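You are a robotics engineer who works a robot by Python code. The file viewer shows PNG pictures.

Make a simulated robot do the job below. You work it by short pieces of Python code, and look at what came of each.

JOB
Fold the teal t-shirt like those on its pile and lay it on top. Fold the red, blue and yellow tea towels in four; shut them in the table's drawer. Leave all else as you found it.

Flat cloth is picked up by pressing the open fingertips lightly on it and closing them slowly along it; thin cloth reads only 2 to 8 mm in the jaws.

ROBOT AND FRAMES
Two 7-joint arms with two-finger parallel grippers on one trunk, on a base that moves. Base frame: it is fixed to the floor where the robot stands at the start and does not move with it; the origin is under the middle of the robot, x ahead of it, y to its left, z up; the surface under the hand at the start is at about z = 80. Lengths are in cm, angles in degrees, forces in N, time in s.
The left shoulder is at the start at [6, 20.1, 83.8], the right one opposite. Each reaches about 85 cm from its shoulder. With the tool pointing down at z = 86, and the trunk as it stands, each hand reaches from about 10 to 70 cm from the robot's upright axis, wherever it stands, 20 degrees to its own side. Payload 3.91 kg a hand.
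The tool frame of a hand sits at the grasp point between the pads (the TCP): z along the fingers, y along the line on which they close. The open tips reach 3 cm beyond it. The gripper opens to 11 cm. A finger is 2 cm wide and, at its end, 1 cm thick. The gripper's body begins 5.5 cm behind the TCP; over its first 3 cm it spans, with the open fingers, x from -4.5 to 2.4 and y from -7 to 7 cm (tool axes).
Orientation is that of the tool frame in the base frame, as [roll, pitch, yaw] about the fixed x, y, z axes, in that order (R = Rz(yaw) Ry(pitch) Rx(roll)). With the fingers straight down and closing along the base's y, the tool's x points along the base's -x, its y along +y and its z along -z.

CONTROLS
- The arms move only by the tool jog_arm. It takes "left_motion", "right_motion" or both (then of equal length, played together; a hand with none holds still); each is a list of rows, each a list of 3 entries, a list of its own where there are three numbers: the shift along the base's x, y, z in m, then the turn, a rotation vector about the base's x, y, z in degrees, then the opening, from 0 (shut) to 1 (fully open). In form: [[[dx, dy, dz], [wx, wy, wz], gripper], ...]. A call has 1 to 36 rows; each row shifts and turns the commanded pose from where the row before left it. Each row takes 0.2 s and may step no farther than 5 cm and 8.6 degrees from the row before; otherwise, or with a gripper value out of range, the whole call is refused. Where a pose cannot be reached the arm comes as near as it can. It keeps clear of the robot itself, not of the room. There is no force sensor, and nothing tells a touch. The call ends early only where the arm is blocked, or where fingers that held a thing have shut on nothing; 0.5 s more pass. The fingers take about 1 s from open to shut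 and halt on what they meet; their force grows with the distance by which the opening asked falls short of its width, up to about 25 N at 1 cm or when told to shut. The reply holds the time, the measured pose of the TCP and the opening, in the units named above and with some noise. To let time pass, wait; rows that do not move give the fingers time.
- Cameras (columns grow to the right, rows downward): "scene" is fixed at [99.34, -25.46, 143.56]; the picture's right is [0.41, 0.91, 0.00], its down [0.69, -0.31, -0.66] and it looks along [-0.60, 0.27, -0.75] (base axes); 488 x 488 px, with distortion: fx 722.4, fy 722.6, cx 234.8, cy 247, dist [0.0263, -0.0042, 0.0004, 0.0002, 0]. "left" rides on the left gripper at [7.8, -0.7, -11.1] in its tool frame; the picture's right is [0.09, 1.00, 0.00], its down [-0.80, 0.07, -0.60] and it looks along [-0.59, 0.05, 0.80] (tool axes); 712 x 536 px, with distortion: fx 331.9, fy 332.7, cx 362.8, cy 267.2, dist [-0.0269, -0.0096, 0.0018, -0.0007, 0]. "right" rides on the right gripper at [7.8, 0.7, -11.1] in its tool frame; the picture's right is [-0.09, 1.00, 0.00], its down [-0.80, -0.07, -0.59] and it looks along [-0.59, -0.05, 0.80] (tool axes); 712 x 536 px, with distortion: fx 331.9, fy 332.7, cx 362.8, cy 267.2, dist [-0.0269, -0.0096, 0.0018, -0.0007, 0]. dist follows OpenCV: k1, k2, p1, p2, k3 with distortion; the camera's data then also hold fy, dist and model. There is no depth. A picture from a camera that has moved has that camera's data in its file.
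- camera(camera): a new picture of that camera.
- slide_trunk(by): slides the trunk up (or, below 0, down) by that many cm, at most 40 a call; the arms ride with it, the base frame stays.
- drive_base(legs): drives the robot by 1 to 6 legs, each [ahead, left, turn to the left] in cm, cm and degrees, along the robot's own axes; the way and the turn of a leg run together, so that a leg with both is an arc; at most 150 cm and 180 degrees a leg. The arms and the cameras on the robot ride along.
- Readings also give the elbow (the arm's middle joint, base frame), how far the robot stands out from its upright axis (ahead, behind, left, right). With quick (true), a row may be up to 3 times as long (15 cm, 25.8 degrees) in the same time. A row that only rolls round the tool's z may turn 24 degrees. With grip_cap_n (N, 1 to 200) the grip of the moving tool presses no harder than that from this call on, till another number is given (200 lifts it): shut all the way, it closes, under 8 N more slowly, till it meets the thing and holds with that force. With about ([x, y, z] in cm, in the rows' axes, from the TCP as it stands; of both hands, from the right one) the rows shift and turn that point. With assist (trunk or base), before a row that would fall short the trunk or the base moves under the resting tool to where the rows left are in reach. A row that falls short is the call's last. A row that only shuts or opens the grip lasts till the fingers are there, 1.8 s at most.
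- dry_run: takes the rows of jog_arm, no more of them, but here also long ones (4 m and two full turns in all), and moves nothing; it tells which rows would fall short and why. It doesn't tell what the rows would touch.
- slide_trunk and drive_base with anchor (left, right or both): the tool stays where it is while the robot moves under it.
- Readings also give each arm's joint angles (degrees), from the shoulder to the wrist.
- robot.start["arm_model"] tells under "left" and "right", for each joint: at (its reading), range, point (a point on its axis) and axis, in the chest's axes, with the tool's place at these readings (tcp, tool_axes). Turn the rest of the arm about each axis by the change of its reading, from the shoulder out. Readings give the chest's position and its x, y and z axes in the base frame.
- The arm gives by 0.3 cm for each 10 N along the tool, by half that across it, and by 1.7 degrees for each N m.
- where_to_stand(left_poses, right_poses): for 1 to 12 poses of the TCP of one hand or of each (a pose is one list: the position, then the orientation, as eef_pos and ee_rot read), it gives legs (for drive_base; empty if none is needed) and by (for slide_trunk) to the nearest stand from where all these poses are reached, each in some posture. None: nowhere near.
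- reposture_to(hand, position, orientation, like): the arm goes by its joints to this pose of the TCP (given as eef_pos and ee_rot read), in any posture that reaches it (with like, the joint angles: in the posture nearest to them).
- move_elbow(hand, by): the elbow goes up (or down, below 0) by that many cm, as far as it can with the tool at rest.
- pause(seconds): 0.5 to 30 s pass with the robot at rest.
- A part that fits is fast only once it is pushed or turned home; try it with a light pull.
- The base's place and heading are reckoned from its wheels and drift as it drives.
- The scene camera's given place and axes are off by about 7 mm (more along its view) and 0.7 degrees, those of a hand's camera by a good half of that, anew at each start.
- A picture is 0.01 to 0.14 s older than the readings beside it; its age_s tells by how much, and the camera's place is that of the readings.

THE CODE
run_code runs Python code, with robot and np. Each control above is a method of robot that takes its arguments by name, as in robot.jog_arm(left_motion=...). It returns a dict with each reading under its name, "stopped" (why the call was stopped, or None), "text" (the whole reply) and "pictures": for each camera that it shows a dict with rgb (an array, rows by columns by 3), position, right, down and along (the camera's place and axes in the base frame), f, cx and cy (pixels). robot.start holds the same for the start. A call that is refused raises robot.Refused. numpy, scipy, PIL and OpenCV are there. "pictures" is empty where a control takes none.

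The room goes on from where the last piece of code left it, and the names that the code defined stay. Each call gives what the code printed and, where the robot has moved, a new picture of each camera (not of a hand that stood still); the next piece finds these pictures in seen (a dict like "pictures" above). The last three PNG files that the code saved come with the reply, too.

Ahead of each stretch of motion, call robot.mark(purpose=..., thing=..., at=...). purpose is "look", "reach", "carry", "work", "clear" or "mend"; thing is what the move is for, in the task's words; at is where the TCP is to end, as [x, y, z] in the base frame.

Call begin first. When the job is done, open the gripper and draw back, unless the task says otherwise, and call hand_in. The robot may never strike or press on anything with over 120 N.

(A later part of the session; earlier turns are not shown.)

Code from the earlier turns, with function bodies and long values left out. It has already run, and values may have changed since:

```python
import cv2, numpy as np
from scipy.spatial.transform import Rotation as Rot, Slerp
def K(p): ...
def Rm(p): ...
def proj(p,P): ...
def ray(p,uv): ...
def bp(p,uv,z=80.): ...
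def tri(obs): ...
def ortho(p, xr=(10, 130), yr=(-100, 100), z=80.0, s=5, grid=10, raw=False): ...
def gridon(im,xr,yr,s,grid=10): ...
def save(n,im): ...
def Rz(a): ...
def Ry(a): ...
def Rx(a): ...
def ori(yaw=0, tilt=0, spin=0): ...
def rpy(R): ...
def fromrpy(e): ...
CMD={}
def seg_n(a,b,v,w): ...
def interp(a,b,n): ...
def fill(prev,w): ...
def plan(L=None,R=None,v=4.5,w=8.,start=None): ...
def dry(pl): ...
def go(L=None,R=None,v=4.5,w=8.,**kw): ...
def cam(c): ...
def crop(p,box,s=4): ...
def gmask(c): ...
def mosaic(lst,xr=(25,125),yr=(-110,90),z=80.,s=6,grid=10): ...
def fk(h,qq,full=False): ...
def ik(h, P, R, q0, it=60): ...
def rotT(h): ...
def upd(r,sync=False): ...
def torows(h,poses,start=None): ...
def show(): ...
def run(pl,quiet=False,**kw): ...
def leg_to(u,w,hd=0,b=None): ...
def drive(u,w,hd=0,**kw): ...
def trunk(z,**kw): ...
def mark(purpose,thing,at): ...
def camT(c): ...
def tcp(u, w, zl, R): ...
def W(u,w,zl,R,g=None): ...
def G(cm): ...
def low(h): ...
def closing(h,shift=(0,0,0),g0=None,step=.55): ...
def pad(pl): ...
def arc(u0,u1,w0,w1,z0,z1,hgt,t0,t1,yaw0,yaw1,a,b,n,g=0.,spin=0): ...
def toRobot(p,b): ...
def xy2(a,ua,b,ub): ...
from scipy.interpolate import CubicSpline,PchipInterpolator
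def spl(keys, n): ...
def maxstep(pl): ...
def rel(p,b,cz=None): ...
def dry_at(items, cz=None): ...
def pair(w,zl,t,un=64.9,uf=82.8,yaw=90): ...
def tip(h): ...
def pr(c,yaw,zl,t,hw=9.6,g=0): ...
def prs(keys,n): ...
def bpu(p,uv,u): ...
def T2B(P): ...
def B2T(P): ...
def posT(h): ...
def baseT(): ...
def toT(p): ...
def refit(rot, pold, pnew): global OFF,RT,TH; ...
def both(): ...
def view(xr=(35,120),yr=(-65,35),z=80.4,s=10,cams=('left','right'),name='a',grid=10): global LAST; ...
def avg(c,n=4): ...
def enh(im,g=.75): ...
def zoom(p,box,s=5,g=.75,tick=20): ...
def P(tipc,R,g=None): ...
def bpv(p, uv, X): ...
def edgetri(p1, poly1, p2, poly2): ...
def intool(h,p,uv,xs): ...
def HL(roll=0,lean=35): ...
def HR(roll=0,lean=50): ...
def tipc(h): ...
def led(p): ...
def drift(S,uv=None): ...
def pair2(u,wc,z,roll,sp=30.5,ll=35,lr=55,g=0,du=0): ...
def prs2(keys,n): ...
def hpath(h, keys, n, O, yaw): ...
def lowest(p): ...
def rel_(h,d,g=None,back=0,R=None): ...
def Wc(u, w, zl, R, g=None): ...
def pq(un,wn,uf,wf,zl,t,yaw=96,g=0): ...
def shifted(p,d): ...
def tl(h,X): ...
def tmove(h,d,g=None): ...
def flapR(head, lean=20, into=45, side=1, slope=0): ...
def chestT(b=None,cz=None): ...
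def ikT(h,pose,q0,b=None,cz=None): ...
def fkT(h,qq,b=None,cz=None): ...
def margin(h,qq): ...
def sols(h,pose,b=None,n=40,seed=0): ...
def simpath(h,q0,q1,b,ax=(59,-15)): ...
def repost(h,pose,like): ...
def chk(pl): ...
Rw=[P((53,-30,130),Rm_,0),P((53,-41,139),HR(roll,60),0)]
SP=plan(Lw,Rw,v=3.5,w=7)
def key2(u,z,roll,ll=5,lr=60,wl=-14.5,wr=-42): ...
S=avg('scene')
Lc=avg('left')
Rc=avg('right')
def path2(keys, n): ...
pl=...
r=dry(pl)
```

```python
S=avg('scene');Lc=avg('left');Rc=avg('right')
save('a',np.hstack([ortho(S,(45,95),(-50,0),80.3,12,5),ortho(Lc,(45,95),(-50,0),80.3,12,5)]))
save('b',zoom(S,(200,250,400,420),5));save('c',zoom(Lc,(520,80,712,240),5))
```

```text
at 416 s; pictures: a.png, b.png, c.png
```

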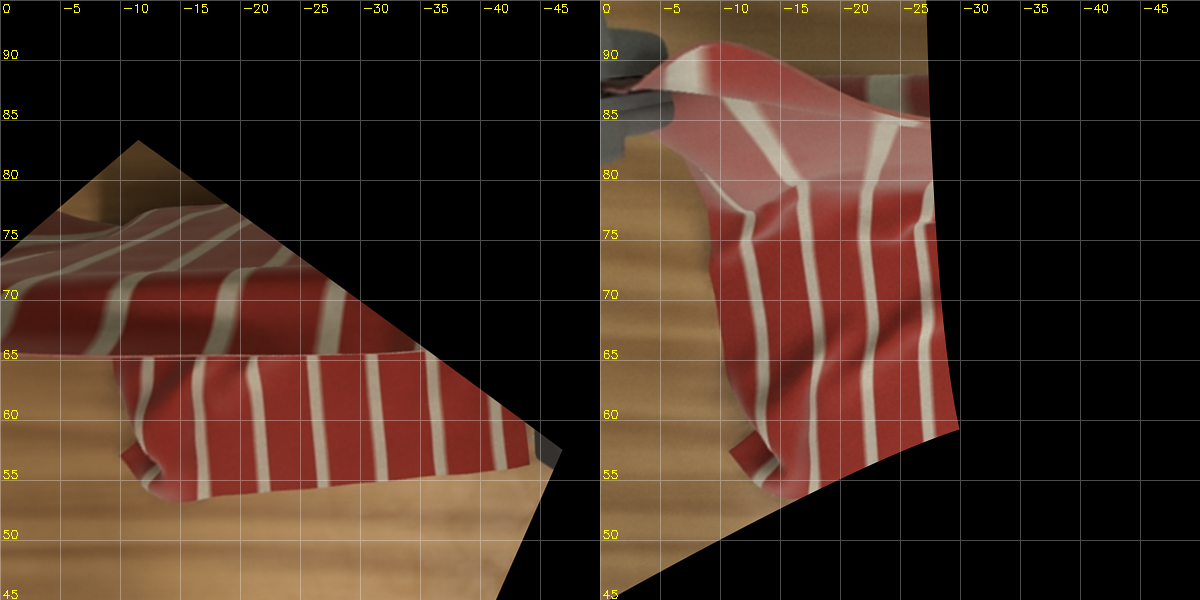

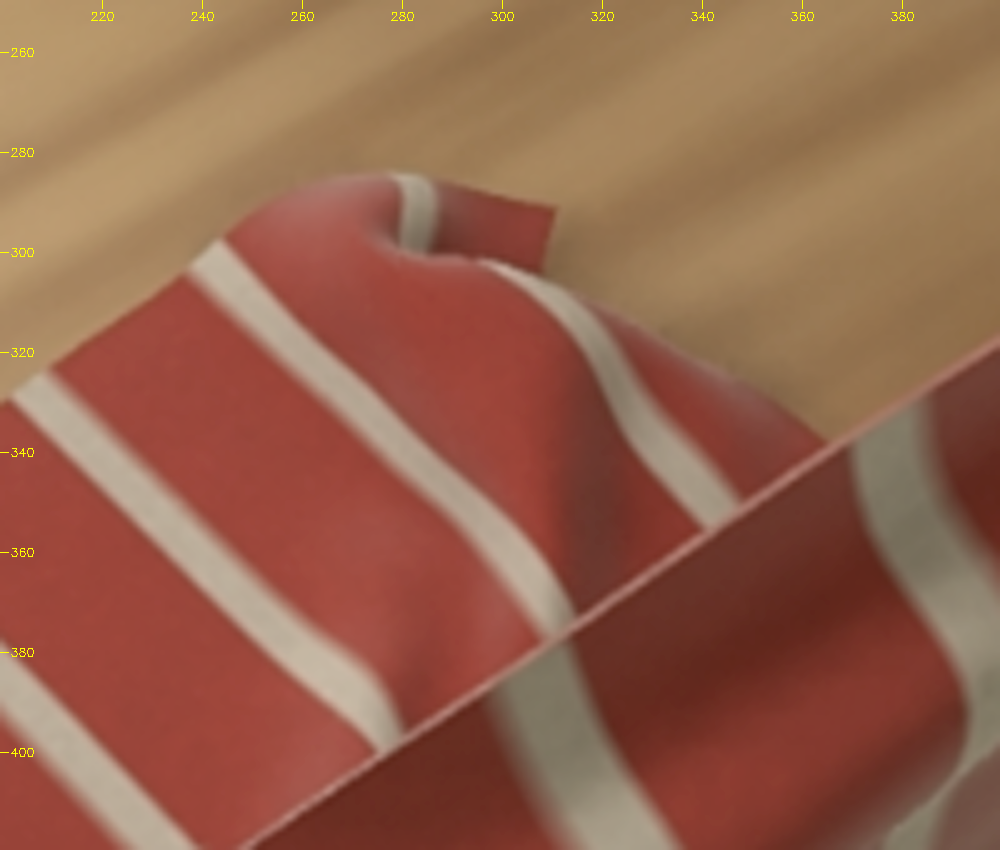

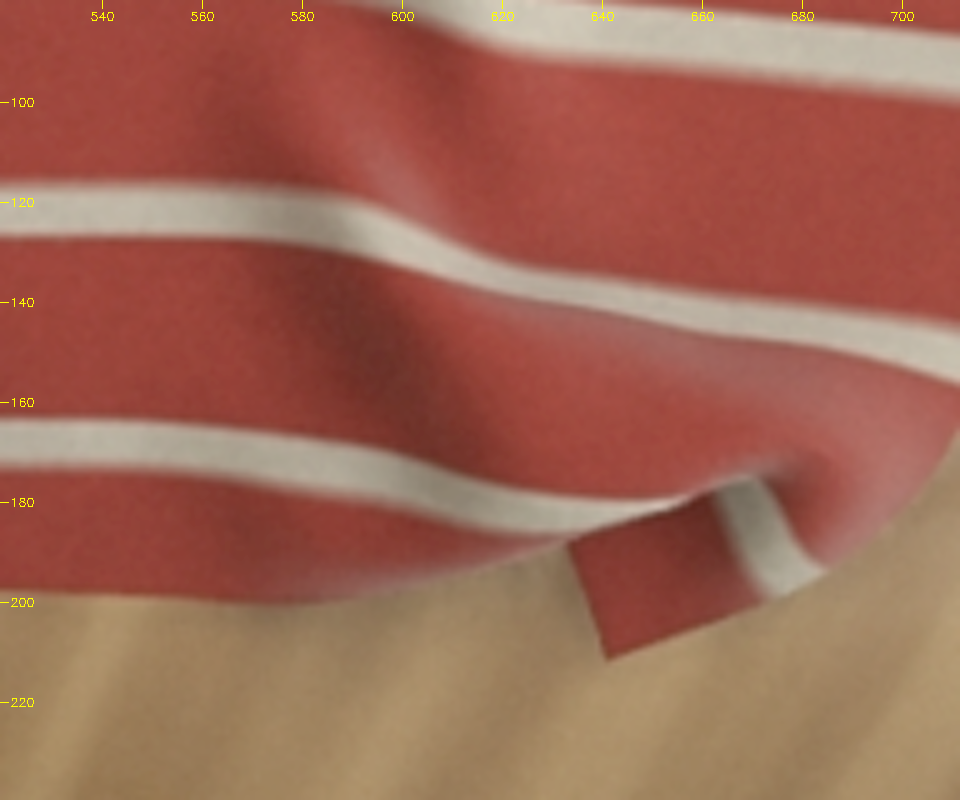

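```python
pl=path2([(80,107,20,5,52,-14.3,-41.7),(76,116,20,5,55,-14.3,-41.7),(74,123,20,5,55,-14.3,-41.7),(78,124,20,5,55,-14.3,-41.7)],11)
print(maxstep(pl));r=dry(pl)
if 'every row' in r['text']:
    mark('mend','red tea towel',pl['right'][-1][0]);run(pl)
```

```text
{'left': (np.float64(3.0), np.float64(0.0)), 'right': (np.float64(2.9), np.float64(1.2))}
dry 11 rows step 1 : every row is in reach
left [ 77.17 -14.16 126.83] z [ 0.34 -0.09 -0.94] y [-0.94  0.   -0.34] open 0.24 q [-12.1, 56.3, 26.7, 12.7, 138.0, -96.7, -84.7]
right [ 77.52 -44.05 125.45] z [ 0.19  0.82 -0.54] y [-0.94 -0.   -0.34] open 0.21 q [-2.0, 45.9, -14.3, 38.7, -132.8, -84.7, 73.4]
t 419.1 baseT [  9.91 -32.91   3.8 ] chest z 112.45 stopped None
left err [ 0.2  -0.12  0.02] 0.3
right err [ 0.11  0.11 -0.17] 0.2
at 420 s; pictures: scene, right, left
```

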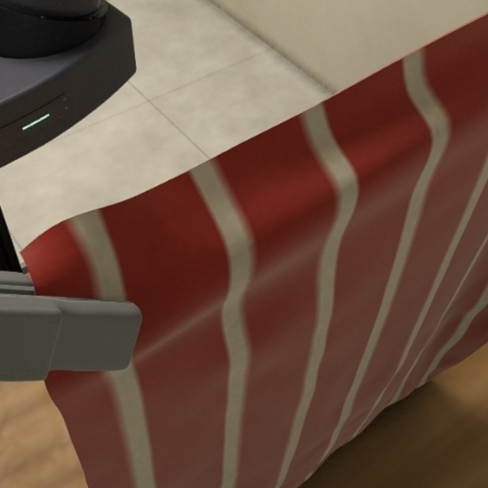

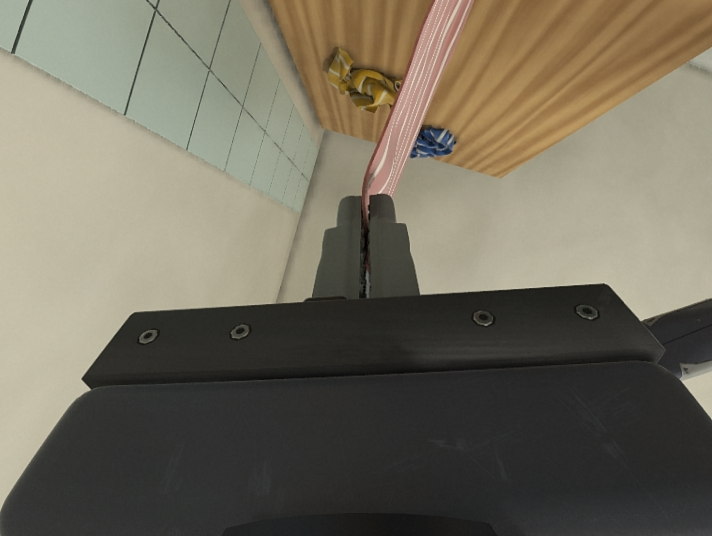

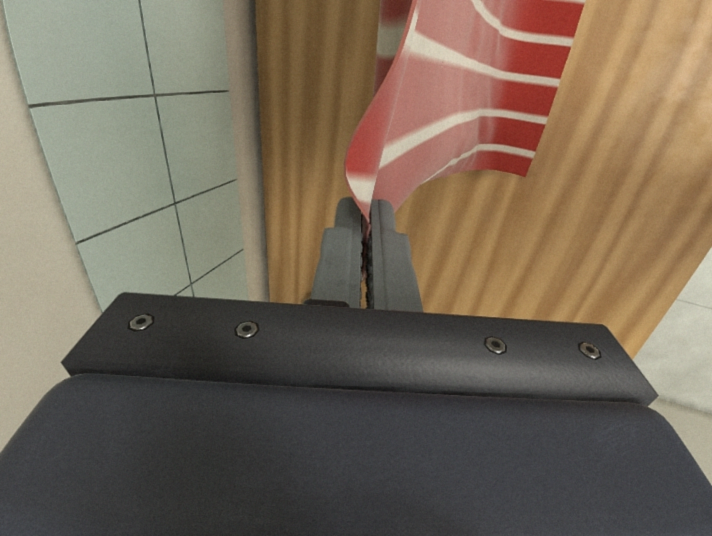

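```python
Lc=avg('left')
print(bp(Lc,[(527,177),(537,150),(547,118),(558,82),(572,42),(584,3)],80.2))
save('a',ortho(Lc,(45,95),(-50,0),80.3,12,5))
```

```text
[[ 65.22  -8.34  80.2 ]
 [ 65.06 -12.56  80.2 ]
 [ 65.12 -17.14  80.2 ]
 [ 65.19 -21.88  80.2 ]
 [ 64.99 -26.77  80.2 ]
 [ 64.96 -31.2   80.2 ]]
at 420 s; pictures: a.png
```

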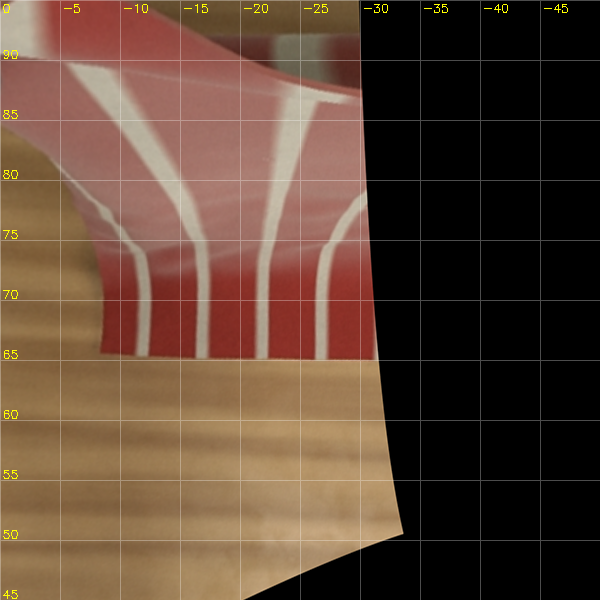

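```python
mark('work','red tea towel',(90,-44,108.5))
drive(25,-29,0,anchor='both')
print(tipc('left'),tipc('right'))
```

```text
left [ 77.38 -14.09 126.91] z [ 0.34 -0.09 -0.94] y [-0.94  0.01 -0.34] open 0.24 q [0.3, 19.3, 29.6, 75.5, 148.5, -76.7, -63.5]
right [ 77.77 -44.03 125.49] z [ 0.19  0.82 -0.54] y [-0.94 -0.   -0.35] open 0.21 q [-7.7, 20.2, -15.8, 79.7, -135.7, -76.4, 60.7]
t 424.2 baseT [ 25.43 -28.95   0.  ] chest z 112.39 stopped None
[ 78.40084486 -14.37173107 124.10343786] [ 78.35094746 -41.56431928 123.88260805]
at 425 s; pictures: scene, right, left
```

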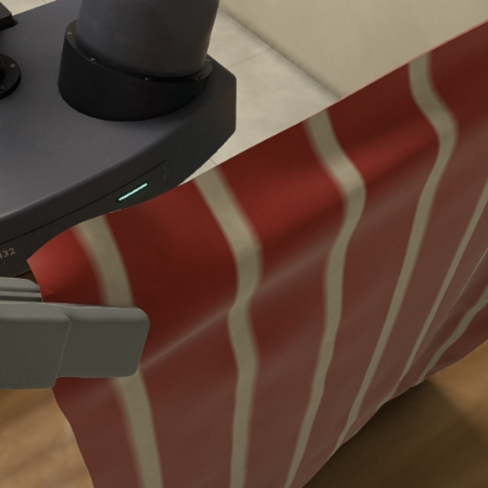

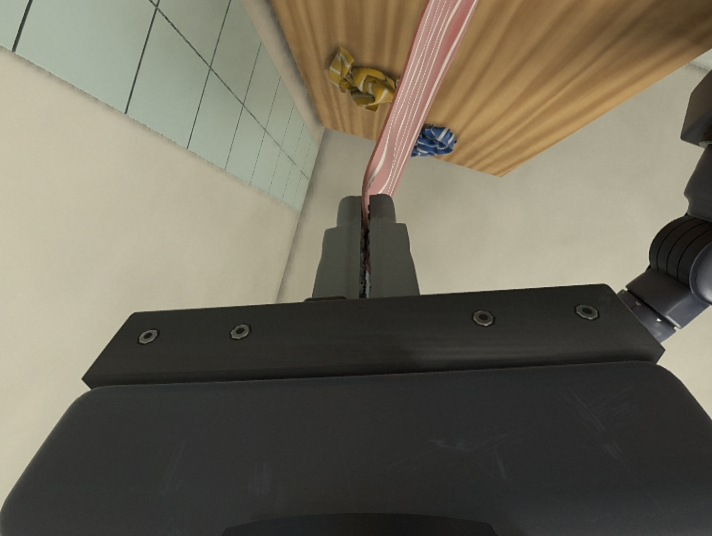

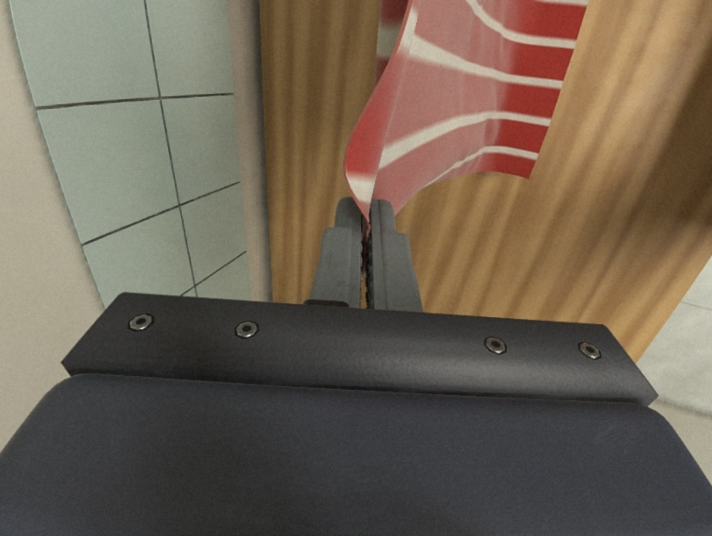

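```python
pl=path2([(78.4,124,20,5,55,-14.3,-41.6),(86,115,20,5,53,-14.3,-41.6),(94,106,20,5,50,-14.3,-41.6)],9)
print(maxstep(pl));r=dry(pl)
if 'every row' in r['text']:
    run(pl)
    S=avg('scene');Lc=avg('left');Rc=avg('right')
    save('a',np.hstack([ortho(S,(55,105),(-50,0),80.3,12,5),ortho(Lc,(55,105),(-50,0),80.3,12,5)]))
```

```text
{'left': (np.float64(2.7), np.float64(0.6)), 'right': (np.float64(2.7), np.float64(0.8))}
dry 9 rows step 1 : every row is in reach
left [ 92.95 -14.2  108.83] z [ 0.34 -0.09 -0.94] y [-0.94  0.   -0.34] open 0.24 q [2.7, 49.5, 24.8, 59.6, 138.1, -61.3, -66.7]
right [ 93.33 -43.87 107.77] z [ 0.22  0.77 -0.6 ] y [-0.94 -0.   -0.34] open 0.21 q [0.2, 55.2, -16.3, 51.6, -130.7, -72.1, 54.0]
t 427.6 baseT [ 25.43 -28.95   0.  ] chest z 112.39 stopped None
left err [-0.02 -0.16  0.02] 0.2
right err [-0.01  0.03 -0.04] 0.2
at 429 s; pictures: scene, right, left, a.png
```

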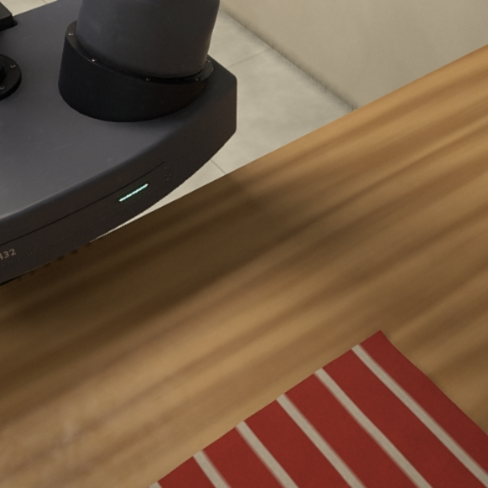

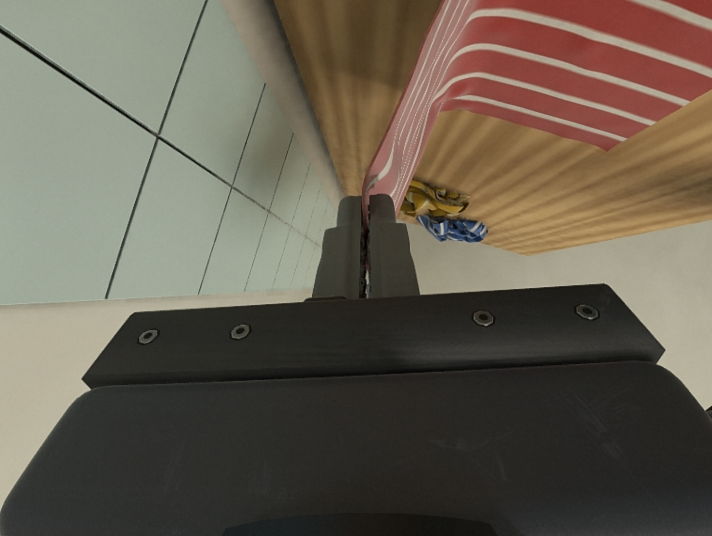

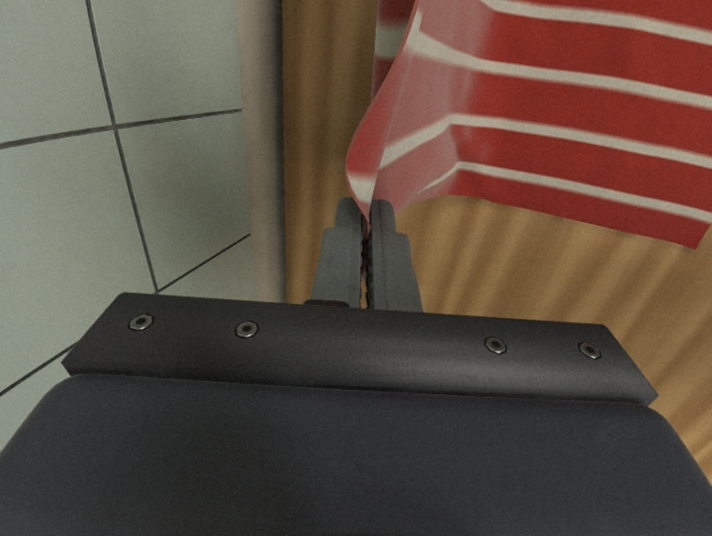

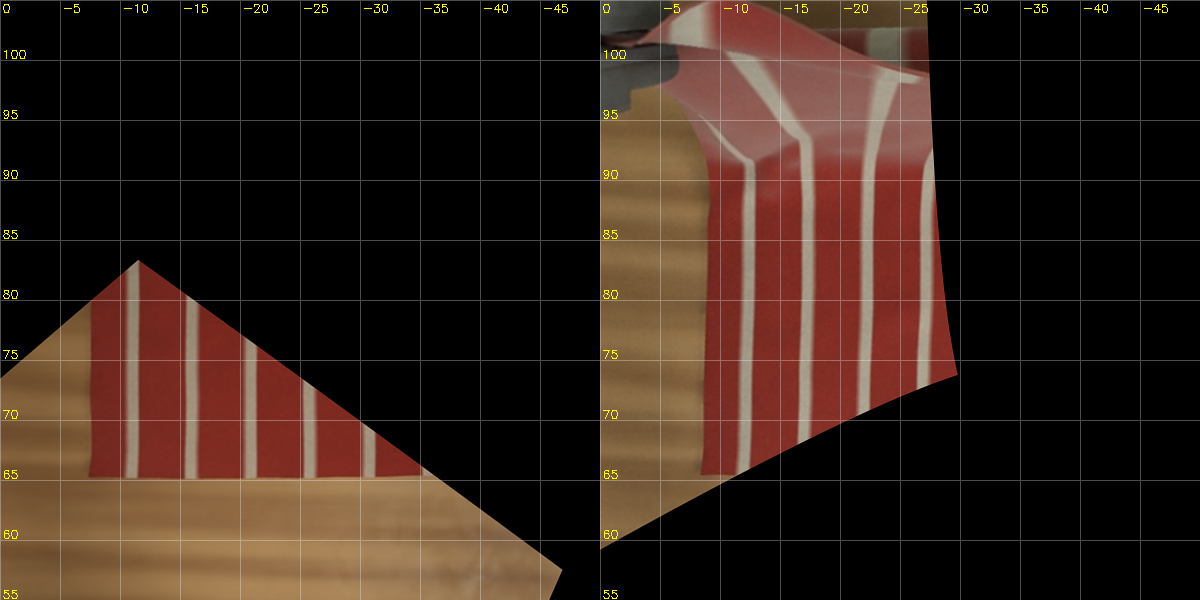

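```python
keys=[(94,106,20,5,50,-14.3,-41.6),(88,104,20,5,50,-14.1,-41.4),(79,97,28,5,48,-13.8,-41.2),(72,88.5,42,5,45,-13.6,-41.0),(69.6,83.4,50,5,42,-13.6,-41.0)]
pl=path2(keys,18);print(maxstep(pl),[lowest(pl[h][-1]) for h in pl]);r=dry(pl)
```

```text
{'left': (np.float64(2.9), np.float64(3.5)), 'right': (np.float64(2.9), np.float64(3.6))} [82.6, 81.1]
dry 18 rows step 1 : every row is in reach
at 429 s; pictures: scene
```

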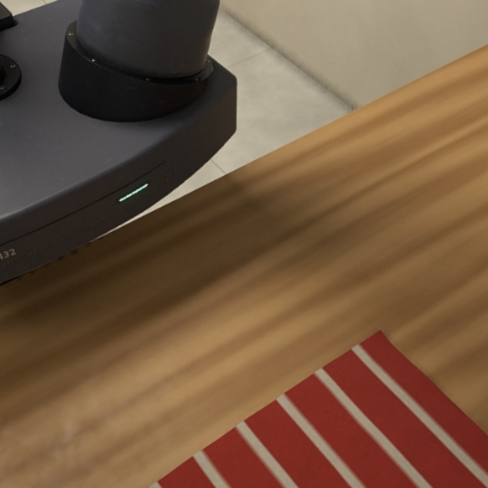

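```python
mark('work','red tea towel',pl['right'][-1][0]);run(pl)
S=avg('scene');save('a',ortho(S,(55,95),(-50,0),80.3,14,5))
```

```text
left [ 67.34 -13.49  85.39] z [ 0.76 -0.1  -0.64] y [-0.65  0.   -0.76] open 0.24 q [19.3, 63.5, 12.2, 135.9, 4.0, -69.5, 55.9]
right [ 67.82 -42.92  84.85] z [ 0.57  0.67 -0.48] y [-0.65  0.   -0.76] open 0.21 q [28.3, 59.5, 0.1, 122.8, -65.7, -48.0, -80.9]
t 433.4 baseT [ 25.43 -28.96   0.  ] chest z 112.42 stopped None
left err [ 0.03 -0.15  0.07] 0.6
right err [-0.07  0.08  0.02] 0.4
at 434 s; pictures: scene, right, left, a.png
```

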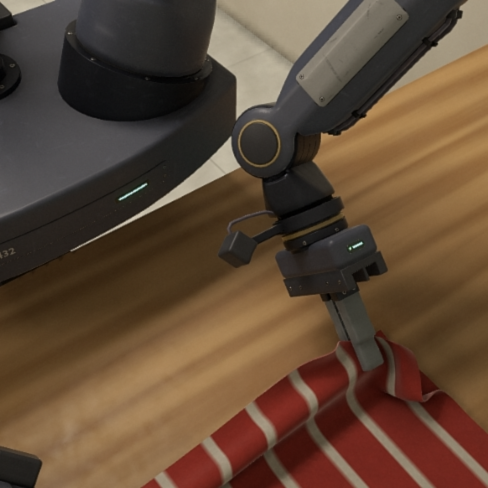

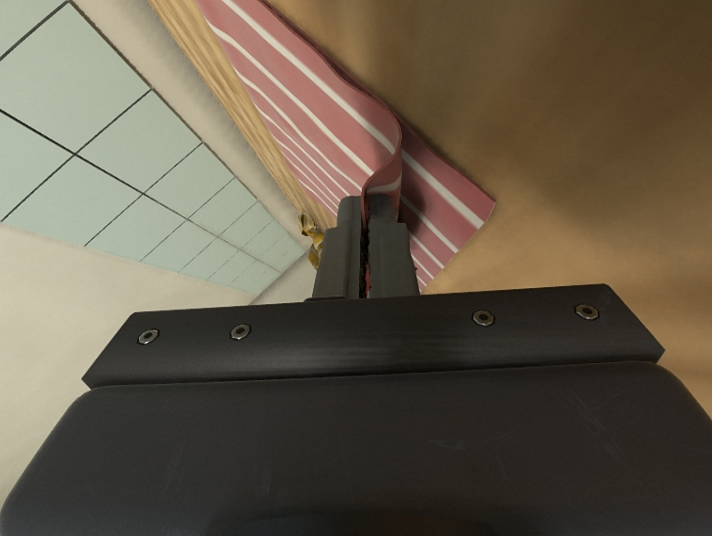

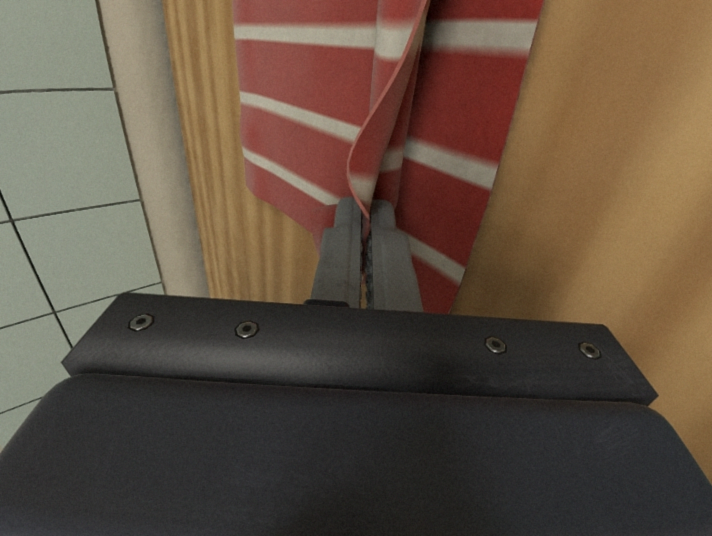

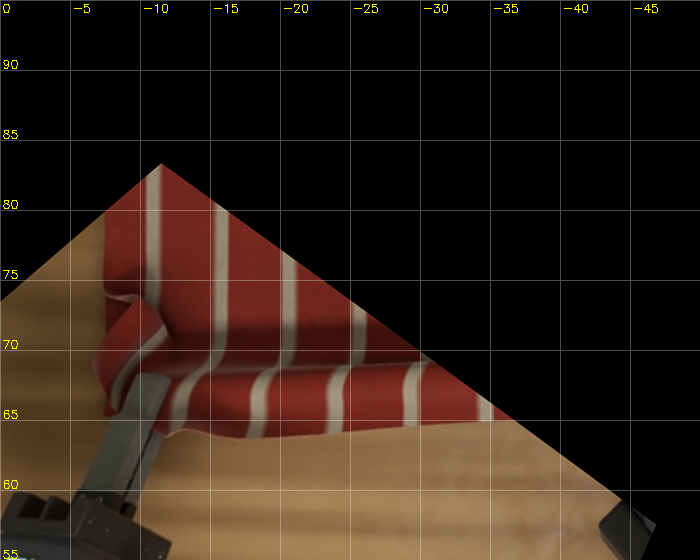

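```python
S=avg('scene',6);save('a',zoom(S,(300,300,460,440),7));Rc=avg('right');save('b',zoom(Rc,(280,60,520,310),4))
```

```text
at 434 s; pictures: a.png, b.png
```

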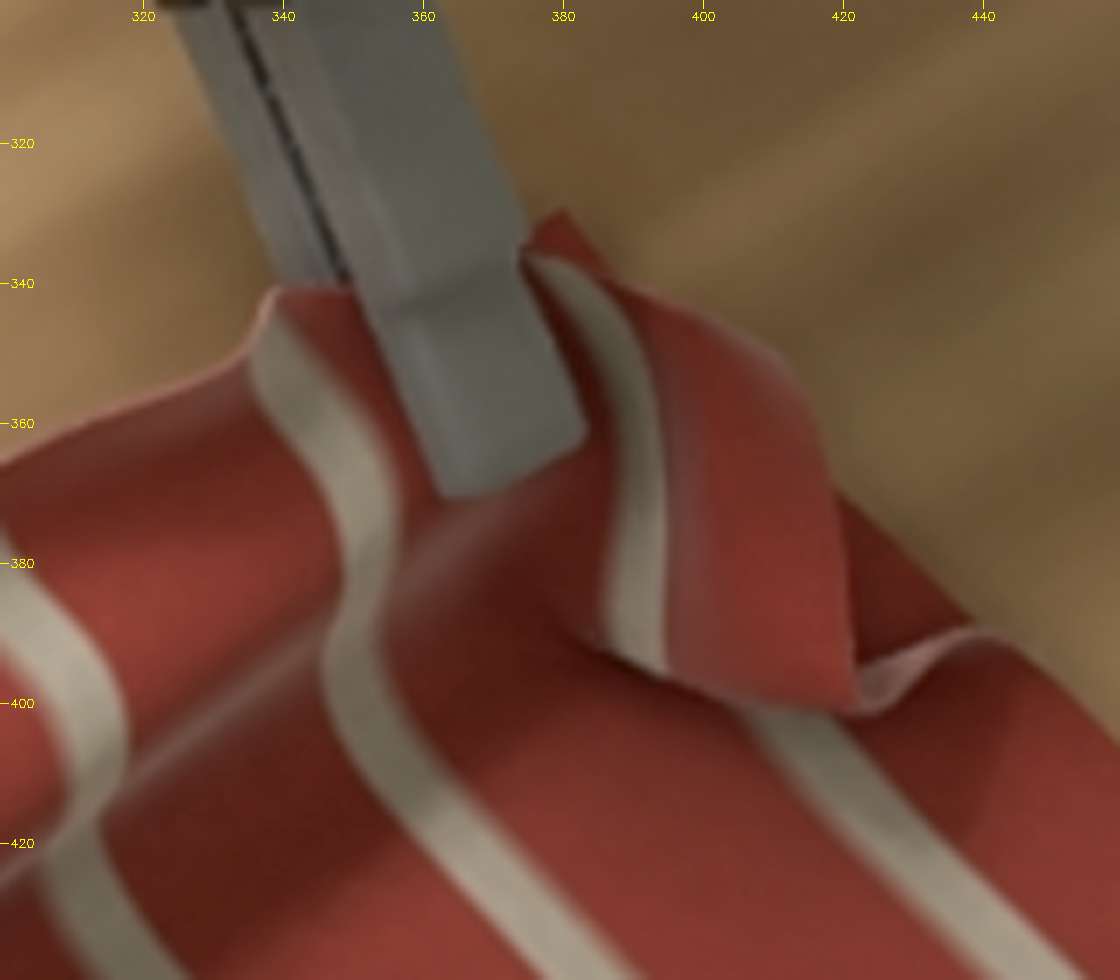

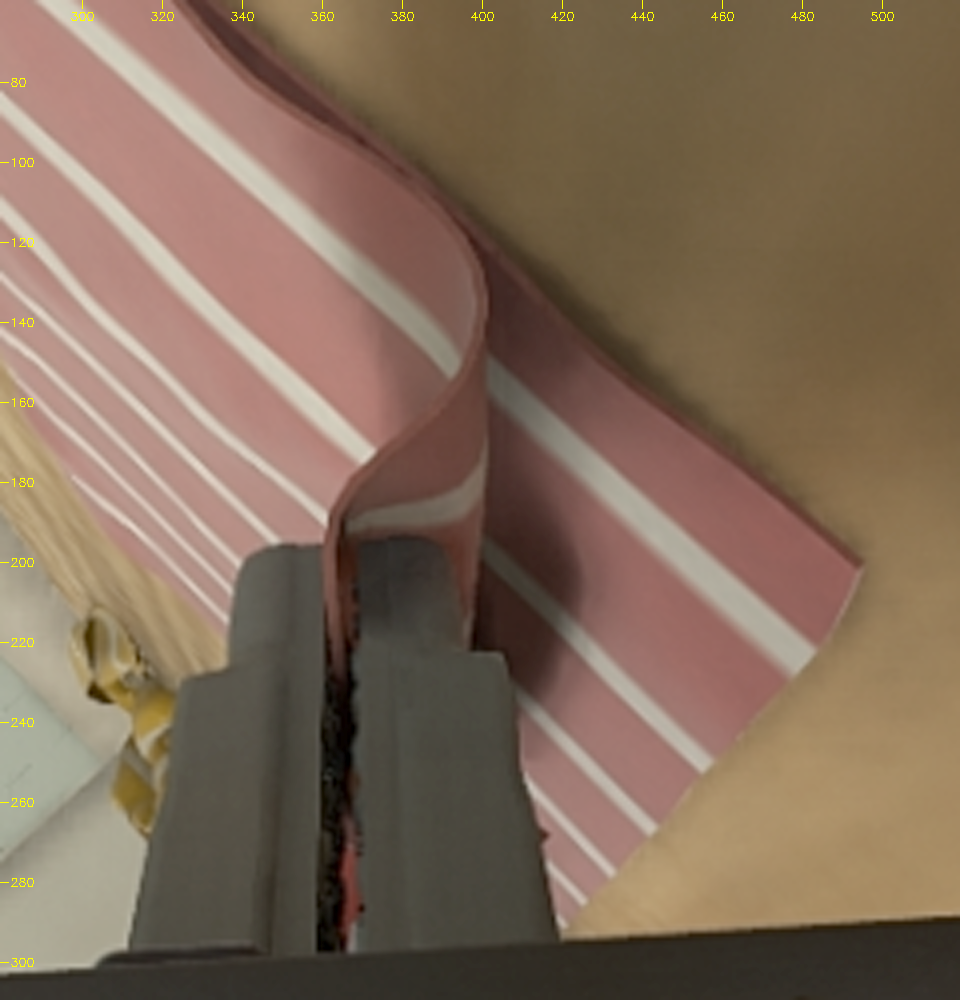

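```python
l1,r1=key2(68.0,82.8,50,5,36,-13.5,-41.0)
print(lowest((l1[0],l1[1],G(2.2))),lowest((r1[0],r1[1],G(2.2))))
go([l1],[r1],v=.7)
S=avg('scene',6);save('a',zoom(S,(300,300,460,440),7))
```

```text
81.1 80.8
left [ 65.69 -13.36  84.75] z [ 0.76 -0.09 -0.64] y [-0.64  0.   -0.77] open 0.24 q [20.2, 66.3, 11.0, 137.7, 2.0, -74.2, 56.3]
right [ 66.07 -42.62  84.39] z [ 0.61  0.59 -0.52] y [-0.65 -0.   -0.76] open 0.21 q [26.1, 60.8, -1.2, 128.3, -52.5, -52.3, -92.4]
t 434.7 baseT [ 25.43 -28.95   0.  ] chest z 112.42 stopped None
left err [-0.02 -0.12  0.03] 0.2
right err [-0.07  0.15  0.03] 0.5
at 435 s; pictures: scene, right, left, a.png
```

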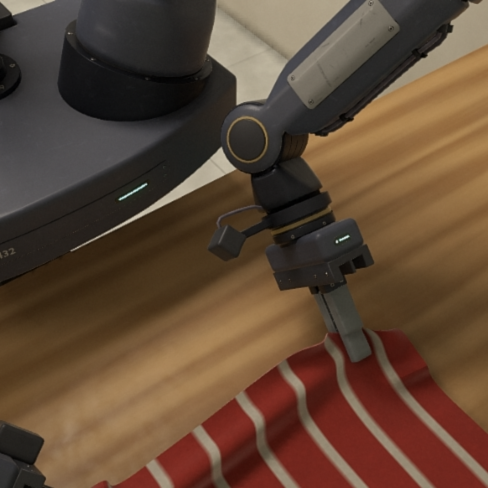

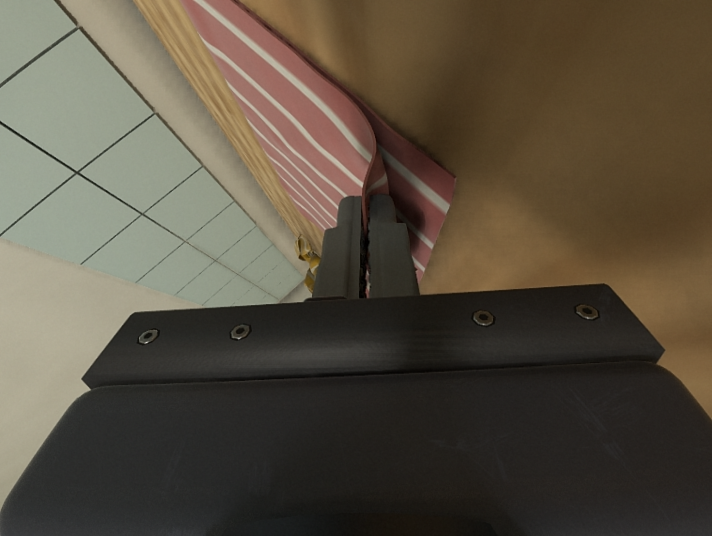

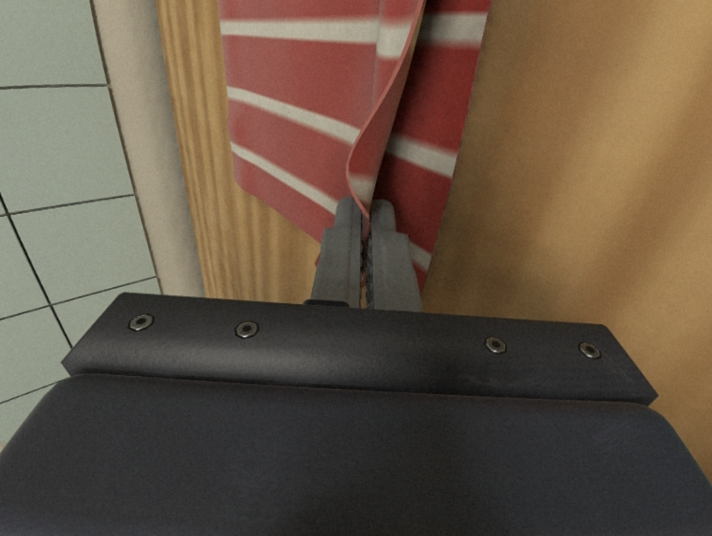

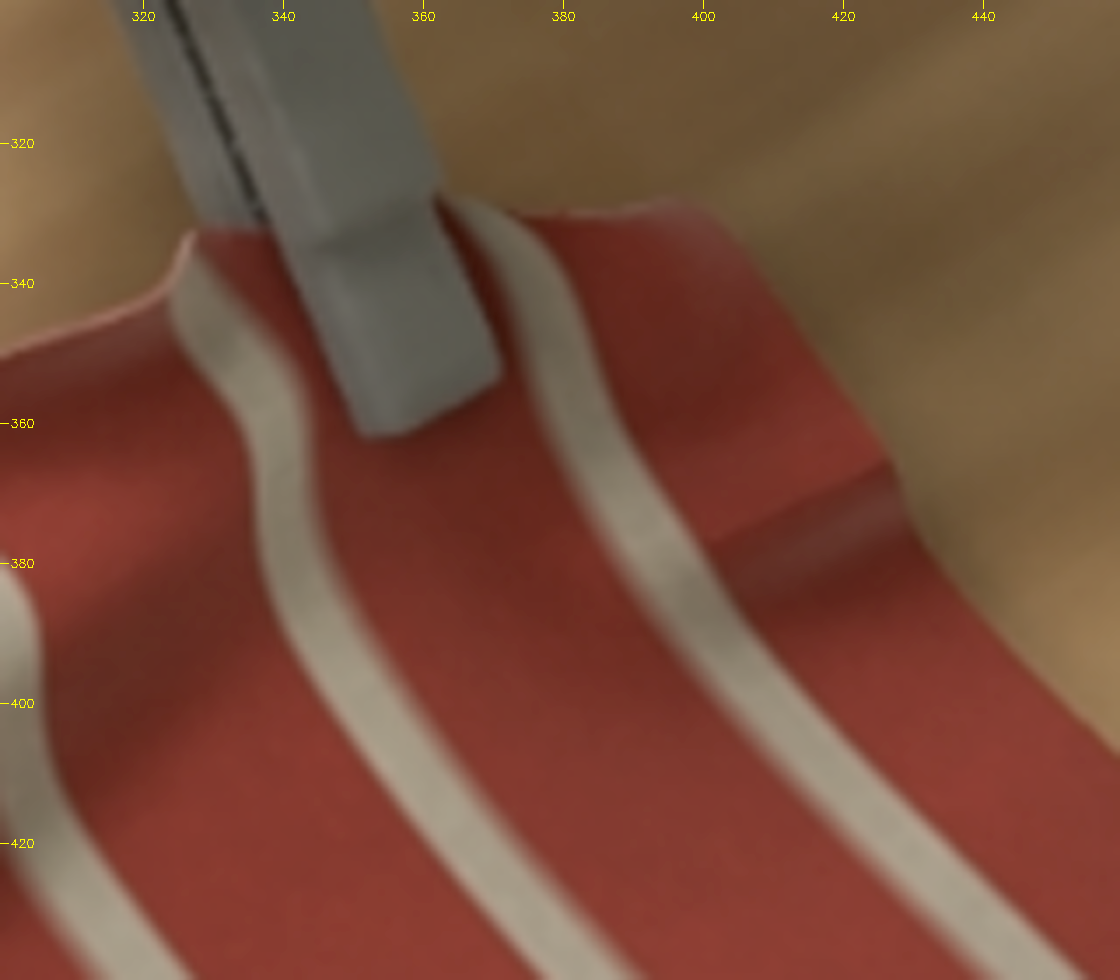

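```python
mark('clear','red tea towel',(62,-44,92))
g=G(2.2)
pl={h:[[CMD[h][0],CMD[h][1],g]]*3 for h in('left','right')}
st={h:pl[h][-1] for h in pl}
p2=plan([rel_('left',(0,0,-.6),g,3.5),rel_('left',(0,1,3),G(3),6)],[rel_('right',(0,0,-.3),g,3.5),rel_('right',(0,0,3),G(3),6)],v=[1.2,2.5],start=st)
pl={h:pl[h]+p2[h] for h in pl};r=dry(pl)
if 'every row' in r['text']:
    run(pl)
    S=avg('scene');Lc=avg('left');Rc=avg('right')
    save('a',np.hstack([ortho(S,(55,105),(-50,0),80.3,12,5),ortho(Lc,(55,105),(-50,0),80.3,12,5),ortho(Rc,(55,105),(-50,0),80.3,12,5)]))
```

```text
dry 9 rows step 1 : every row is in reach
left [ 61.14 -11.75  91.57] z [ 0.76 -0.09 -0.64] y [-0.65 -0.   -0.76] open 2.97 q [20.9, 53.0, 13.9, 152.1, 5.7, -75.3, 56.9]
right [ 62.43 -46.32  90.46] z [ 0.62  0.59 -0.52] y [-0.64 -0.   -0.76] open 3.01 q [30.8, 45.4, -4.1, 138.3, -63.4, -50.4, -86.4]
t 437.8 baseT [ 25.43 -28.95   0.  ] chest z 112.42 stopped None
left err [ 0.01 -0.03  0.01] 0.3
right err [ 0.   -0.03 -0.02] 0.3
at 438 s; pictures: scene, right, left, a.png
```

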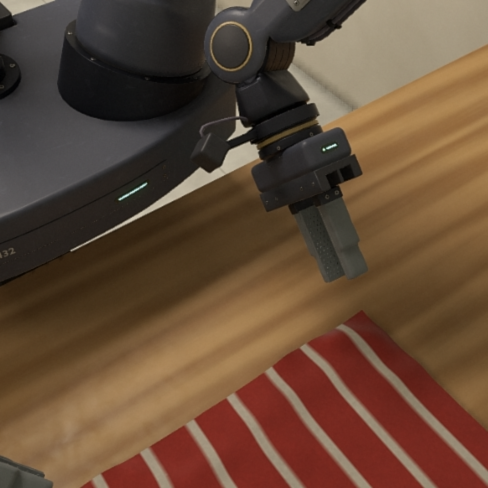

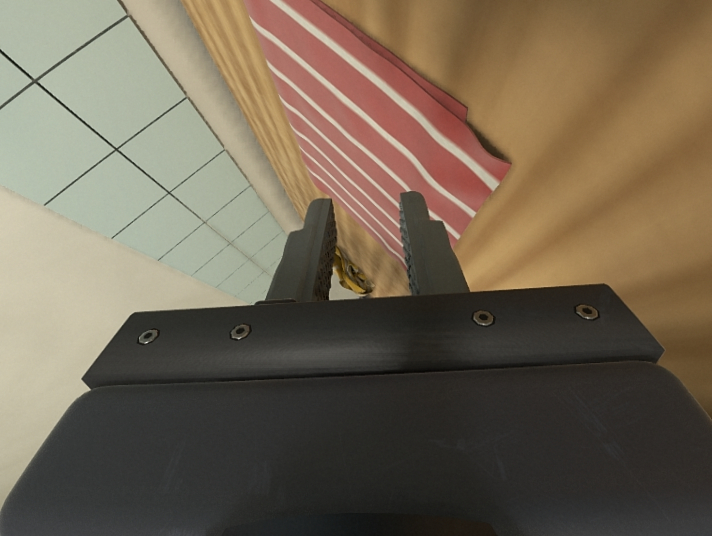

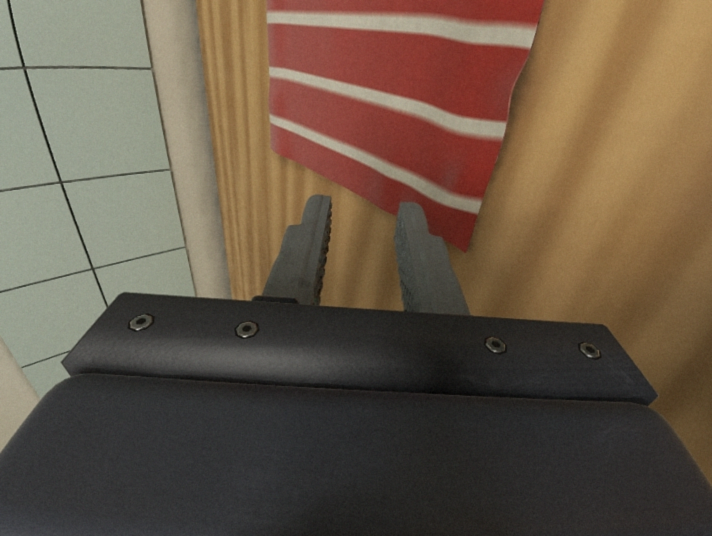

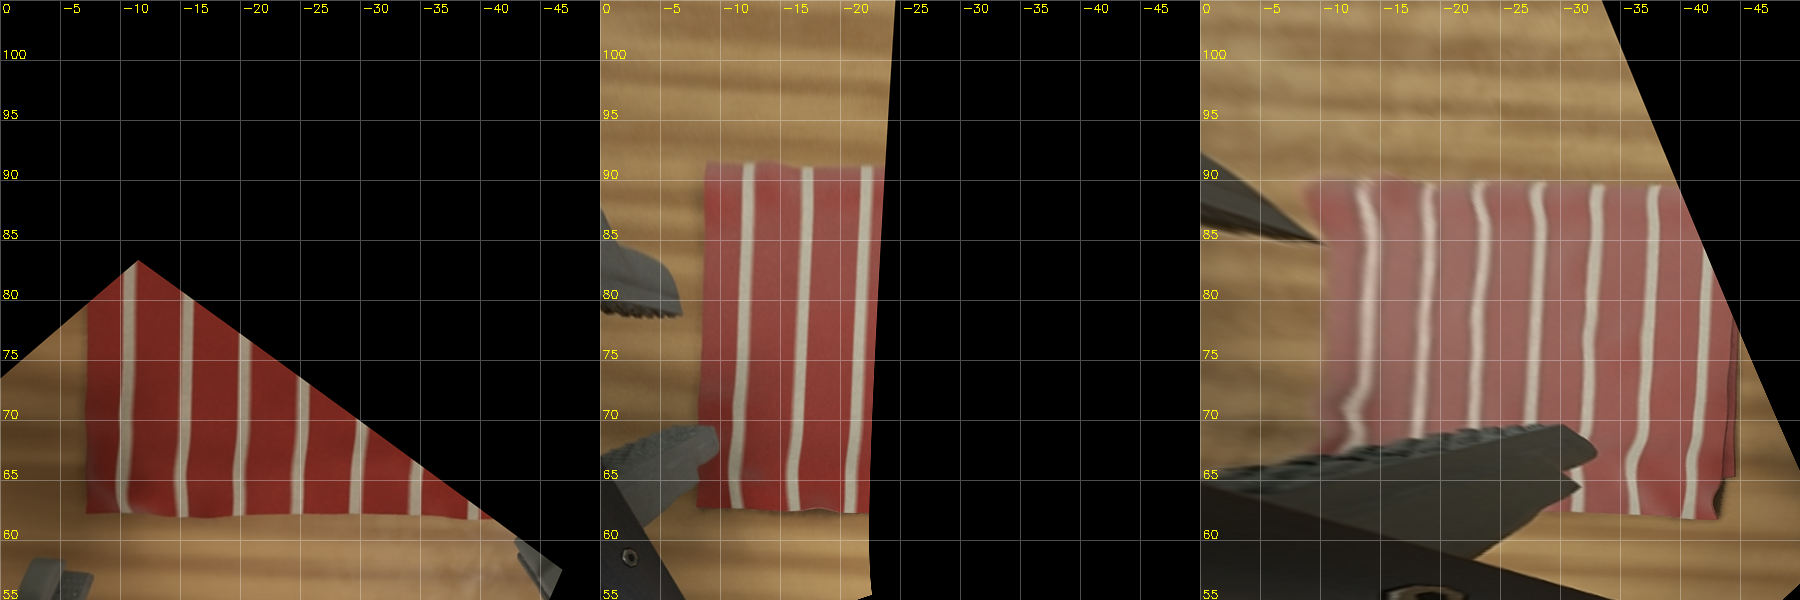

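```python
R0=ori(0,8);g=G(9.5)
Lw=[W(76,-15.5,89,Rot.from_rotvec(.65*Rot.from_matrix(R0@CMD['left'][1].T).as_rotvec()).as_matrix()@CMD['left'][1],G(7)),W(83.5,-16.6,83.5,R0,g),W(83.5,-16.6,81.0,R0,g)]
Rw=[W(76,-39,89,Rot.from_rotvec(.65*Rot.from_matrix(R0@CMD['right'][1].T).as_rotvec()).as_matrix()@CMD['right'][1],G(7)),W(83.5,-35.6,83.5,R0,g),W(83.5,-35.6,81.0,R0,g)]
pl=plan(Lw,Rw,v=[4,4,1.5]);r=dry(pl)
print([min(lowest(p) for p in pl[h]) for h in pl])
```

```text
dry 17 rows step 1 : every row is in reach
[81.0, 81.0]
at 438 s; pictures: scene
```

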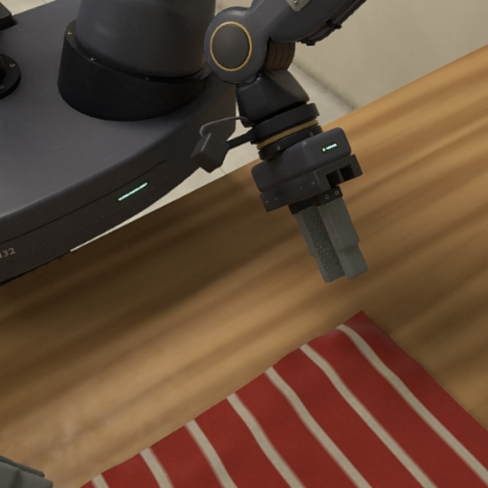

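```python
mark('mend','red tea towel',(86,-35.6,83.2))
p2=plan([W(83.5,-16.6,80.2,R0,g)],[W(83.5,-35.6,80.2,R0,g)],v=.4,start={h:pl[h][-1] for h in pl})
run({h:pl[h]+p2[h] for h in pl});print(low('left'),low('right'))
S=avg('scene');Lc=avg('left');Rc=avg('right')
save('a',np.hstack([ortho(S,(55,105),(-50,0),80.3,12,5),ortho(Lc,(55,105),(-50,0),80.3,12,5),ortho(Rc,(55,105),(-50,0),80.3,12,5)]))
```

```text
left [ 83.06 -16.6   83.31] z [ 0.14  0.   -0.99] y [0. 1. 0.] open 9.48 q [-21.0, 67.8, -25.6, 80.0, 4.5, 30.0, 6.3]
right [ 83.18 -35.59  83.36] z [ 0.14 -0.   -0.99] y [-0.  1. -0.] open 9.48 q [-43.0, 86.3, -59.3, 76.1, 59.0, 45.8, -19.2]
t 442.8 baseT [ 25.43 -28.95   0.  ] chest z 112.45 stopped None
left err [-0.02 -0.    0.  ] 0.2
right err [0.1  0.01 0.05] 0.2
80.2 80.25
at 443 s; pictures: scene, right, left, a.png
```

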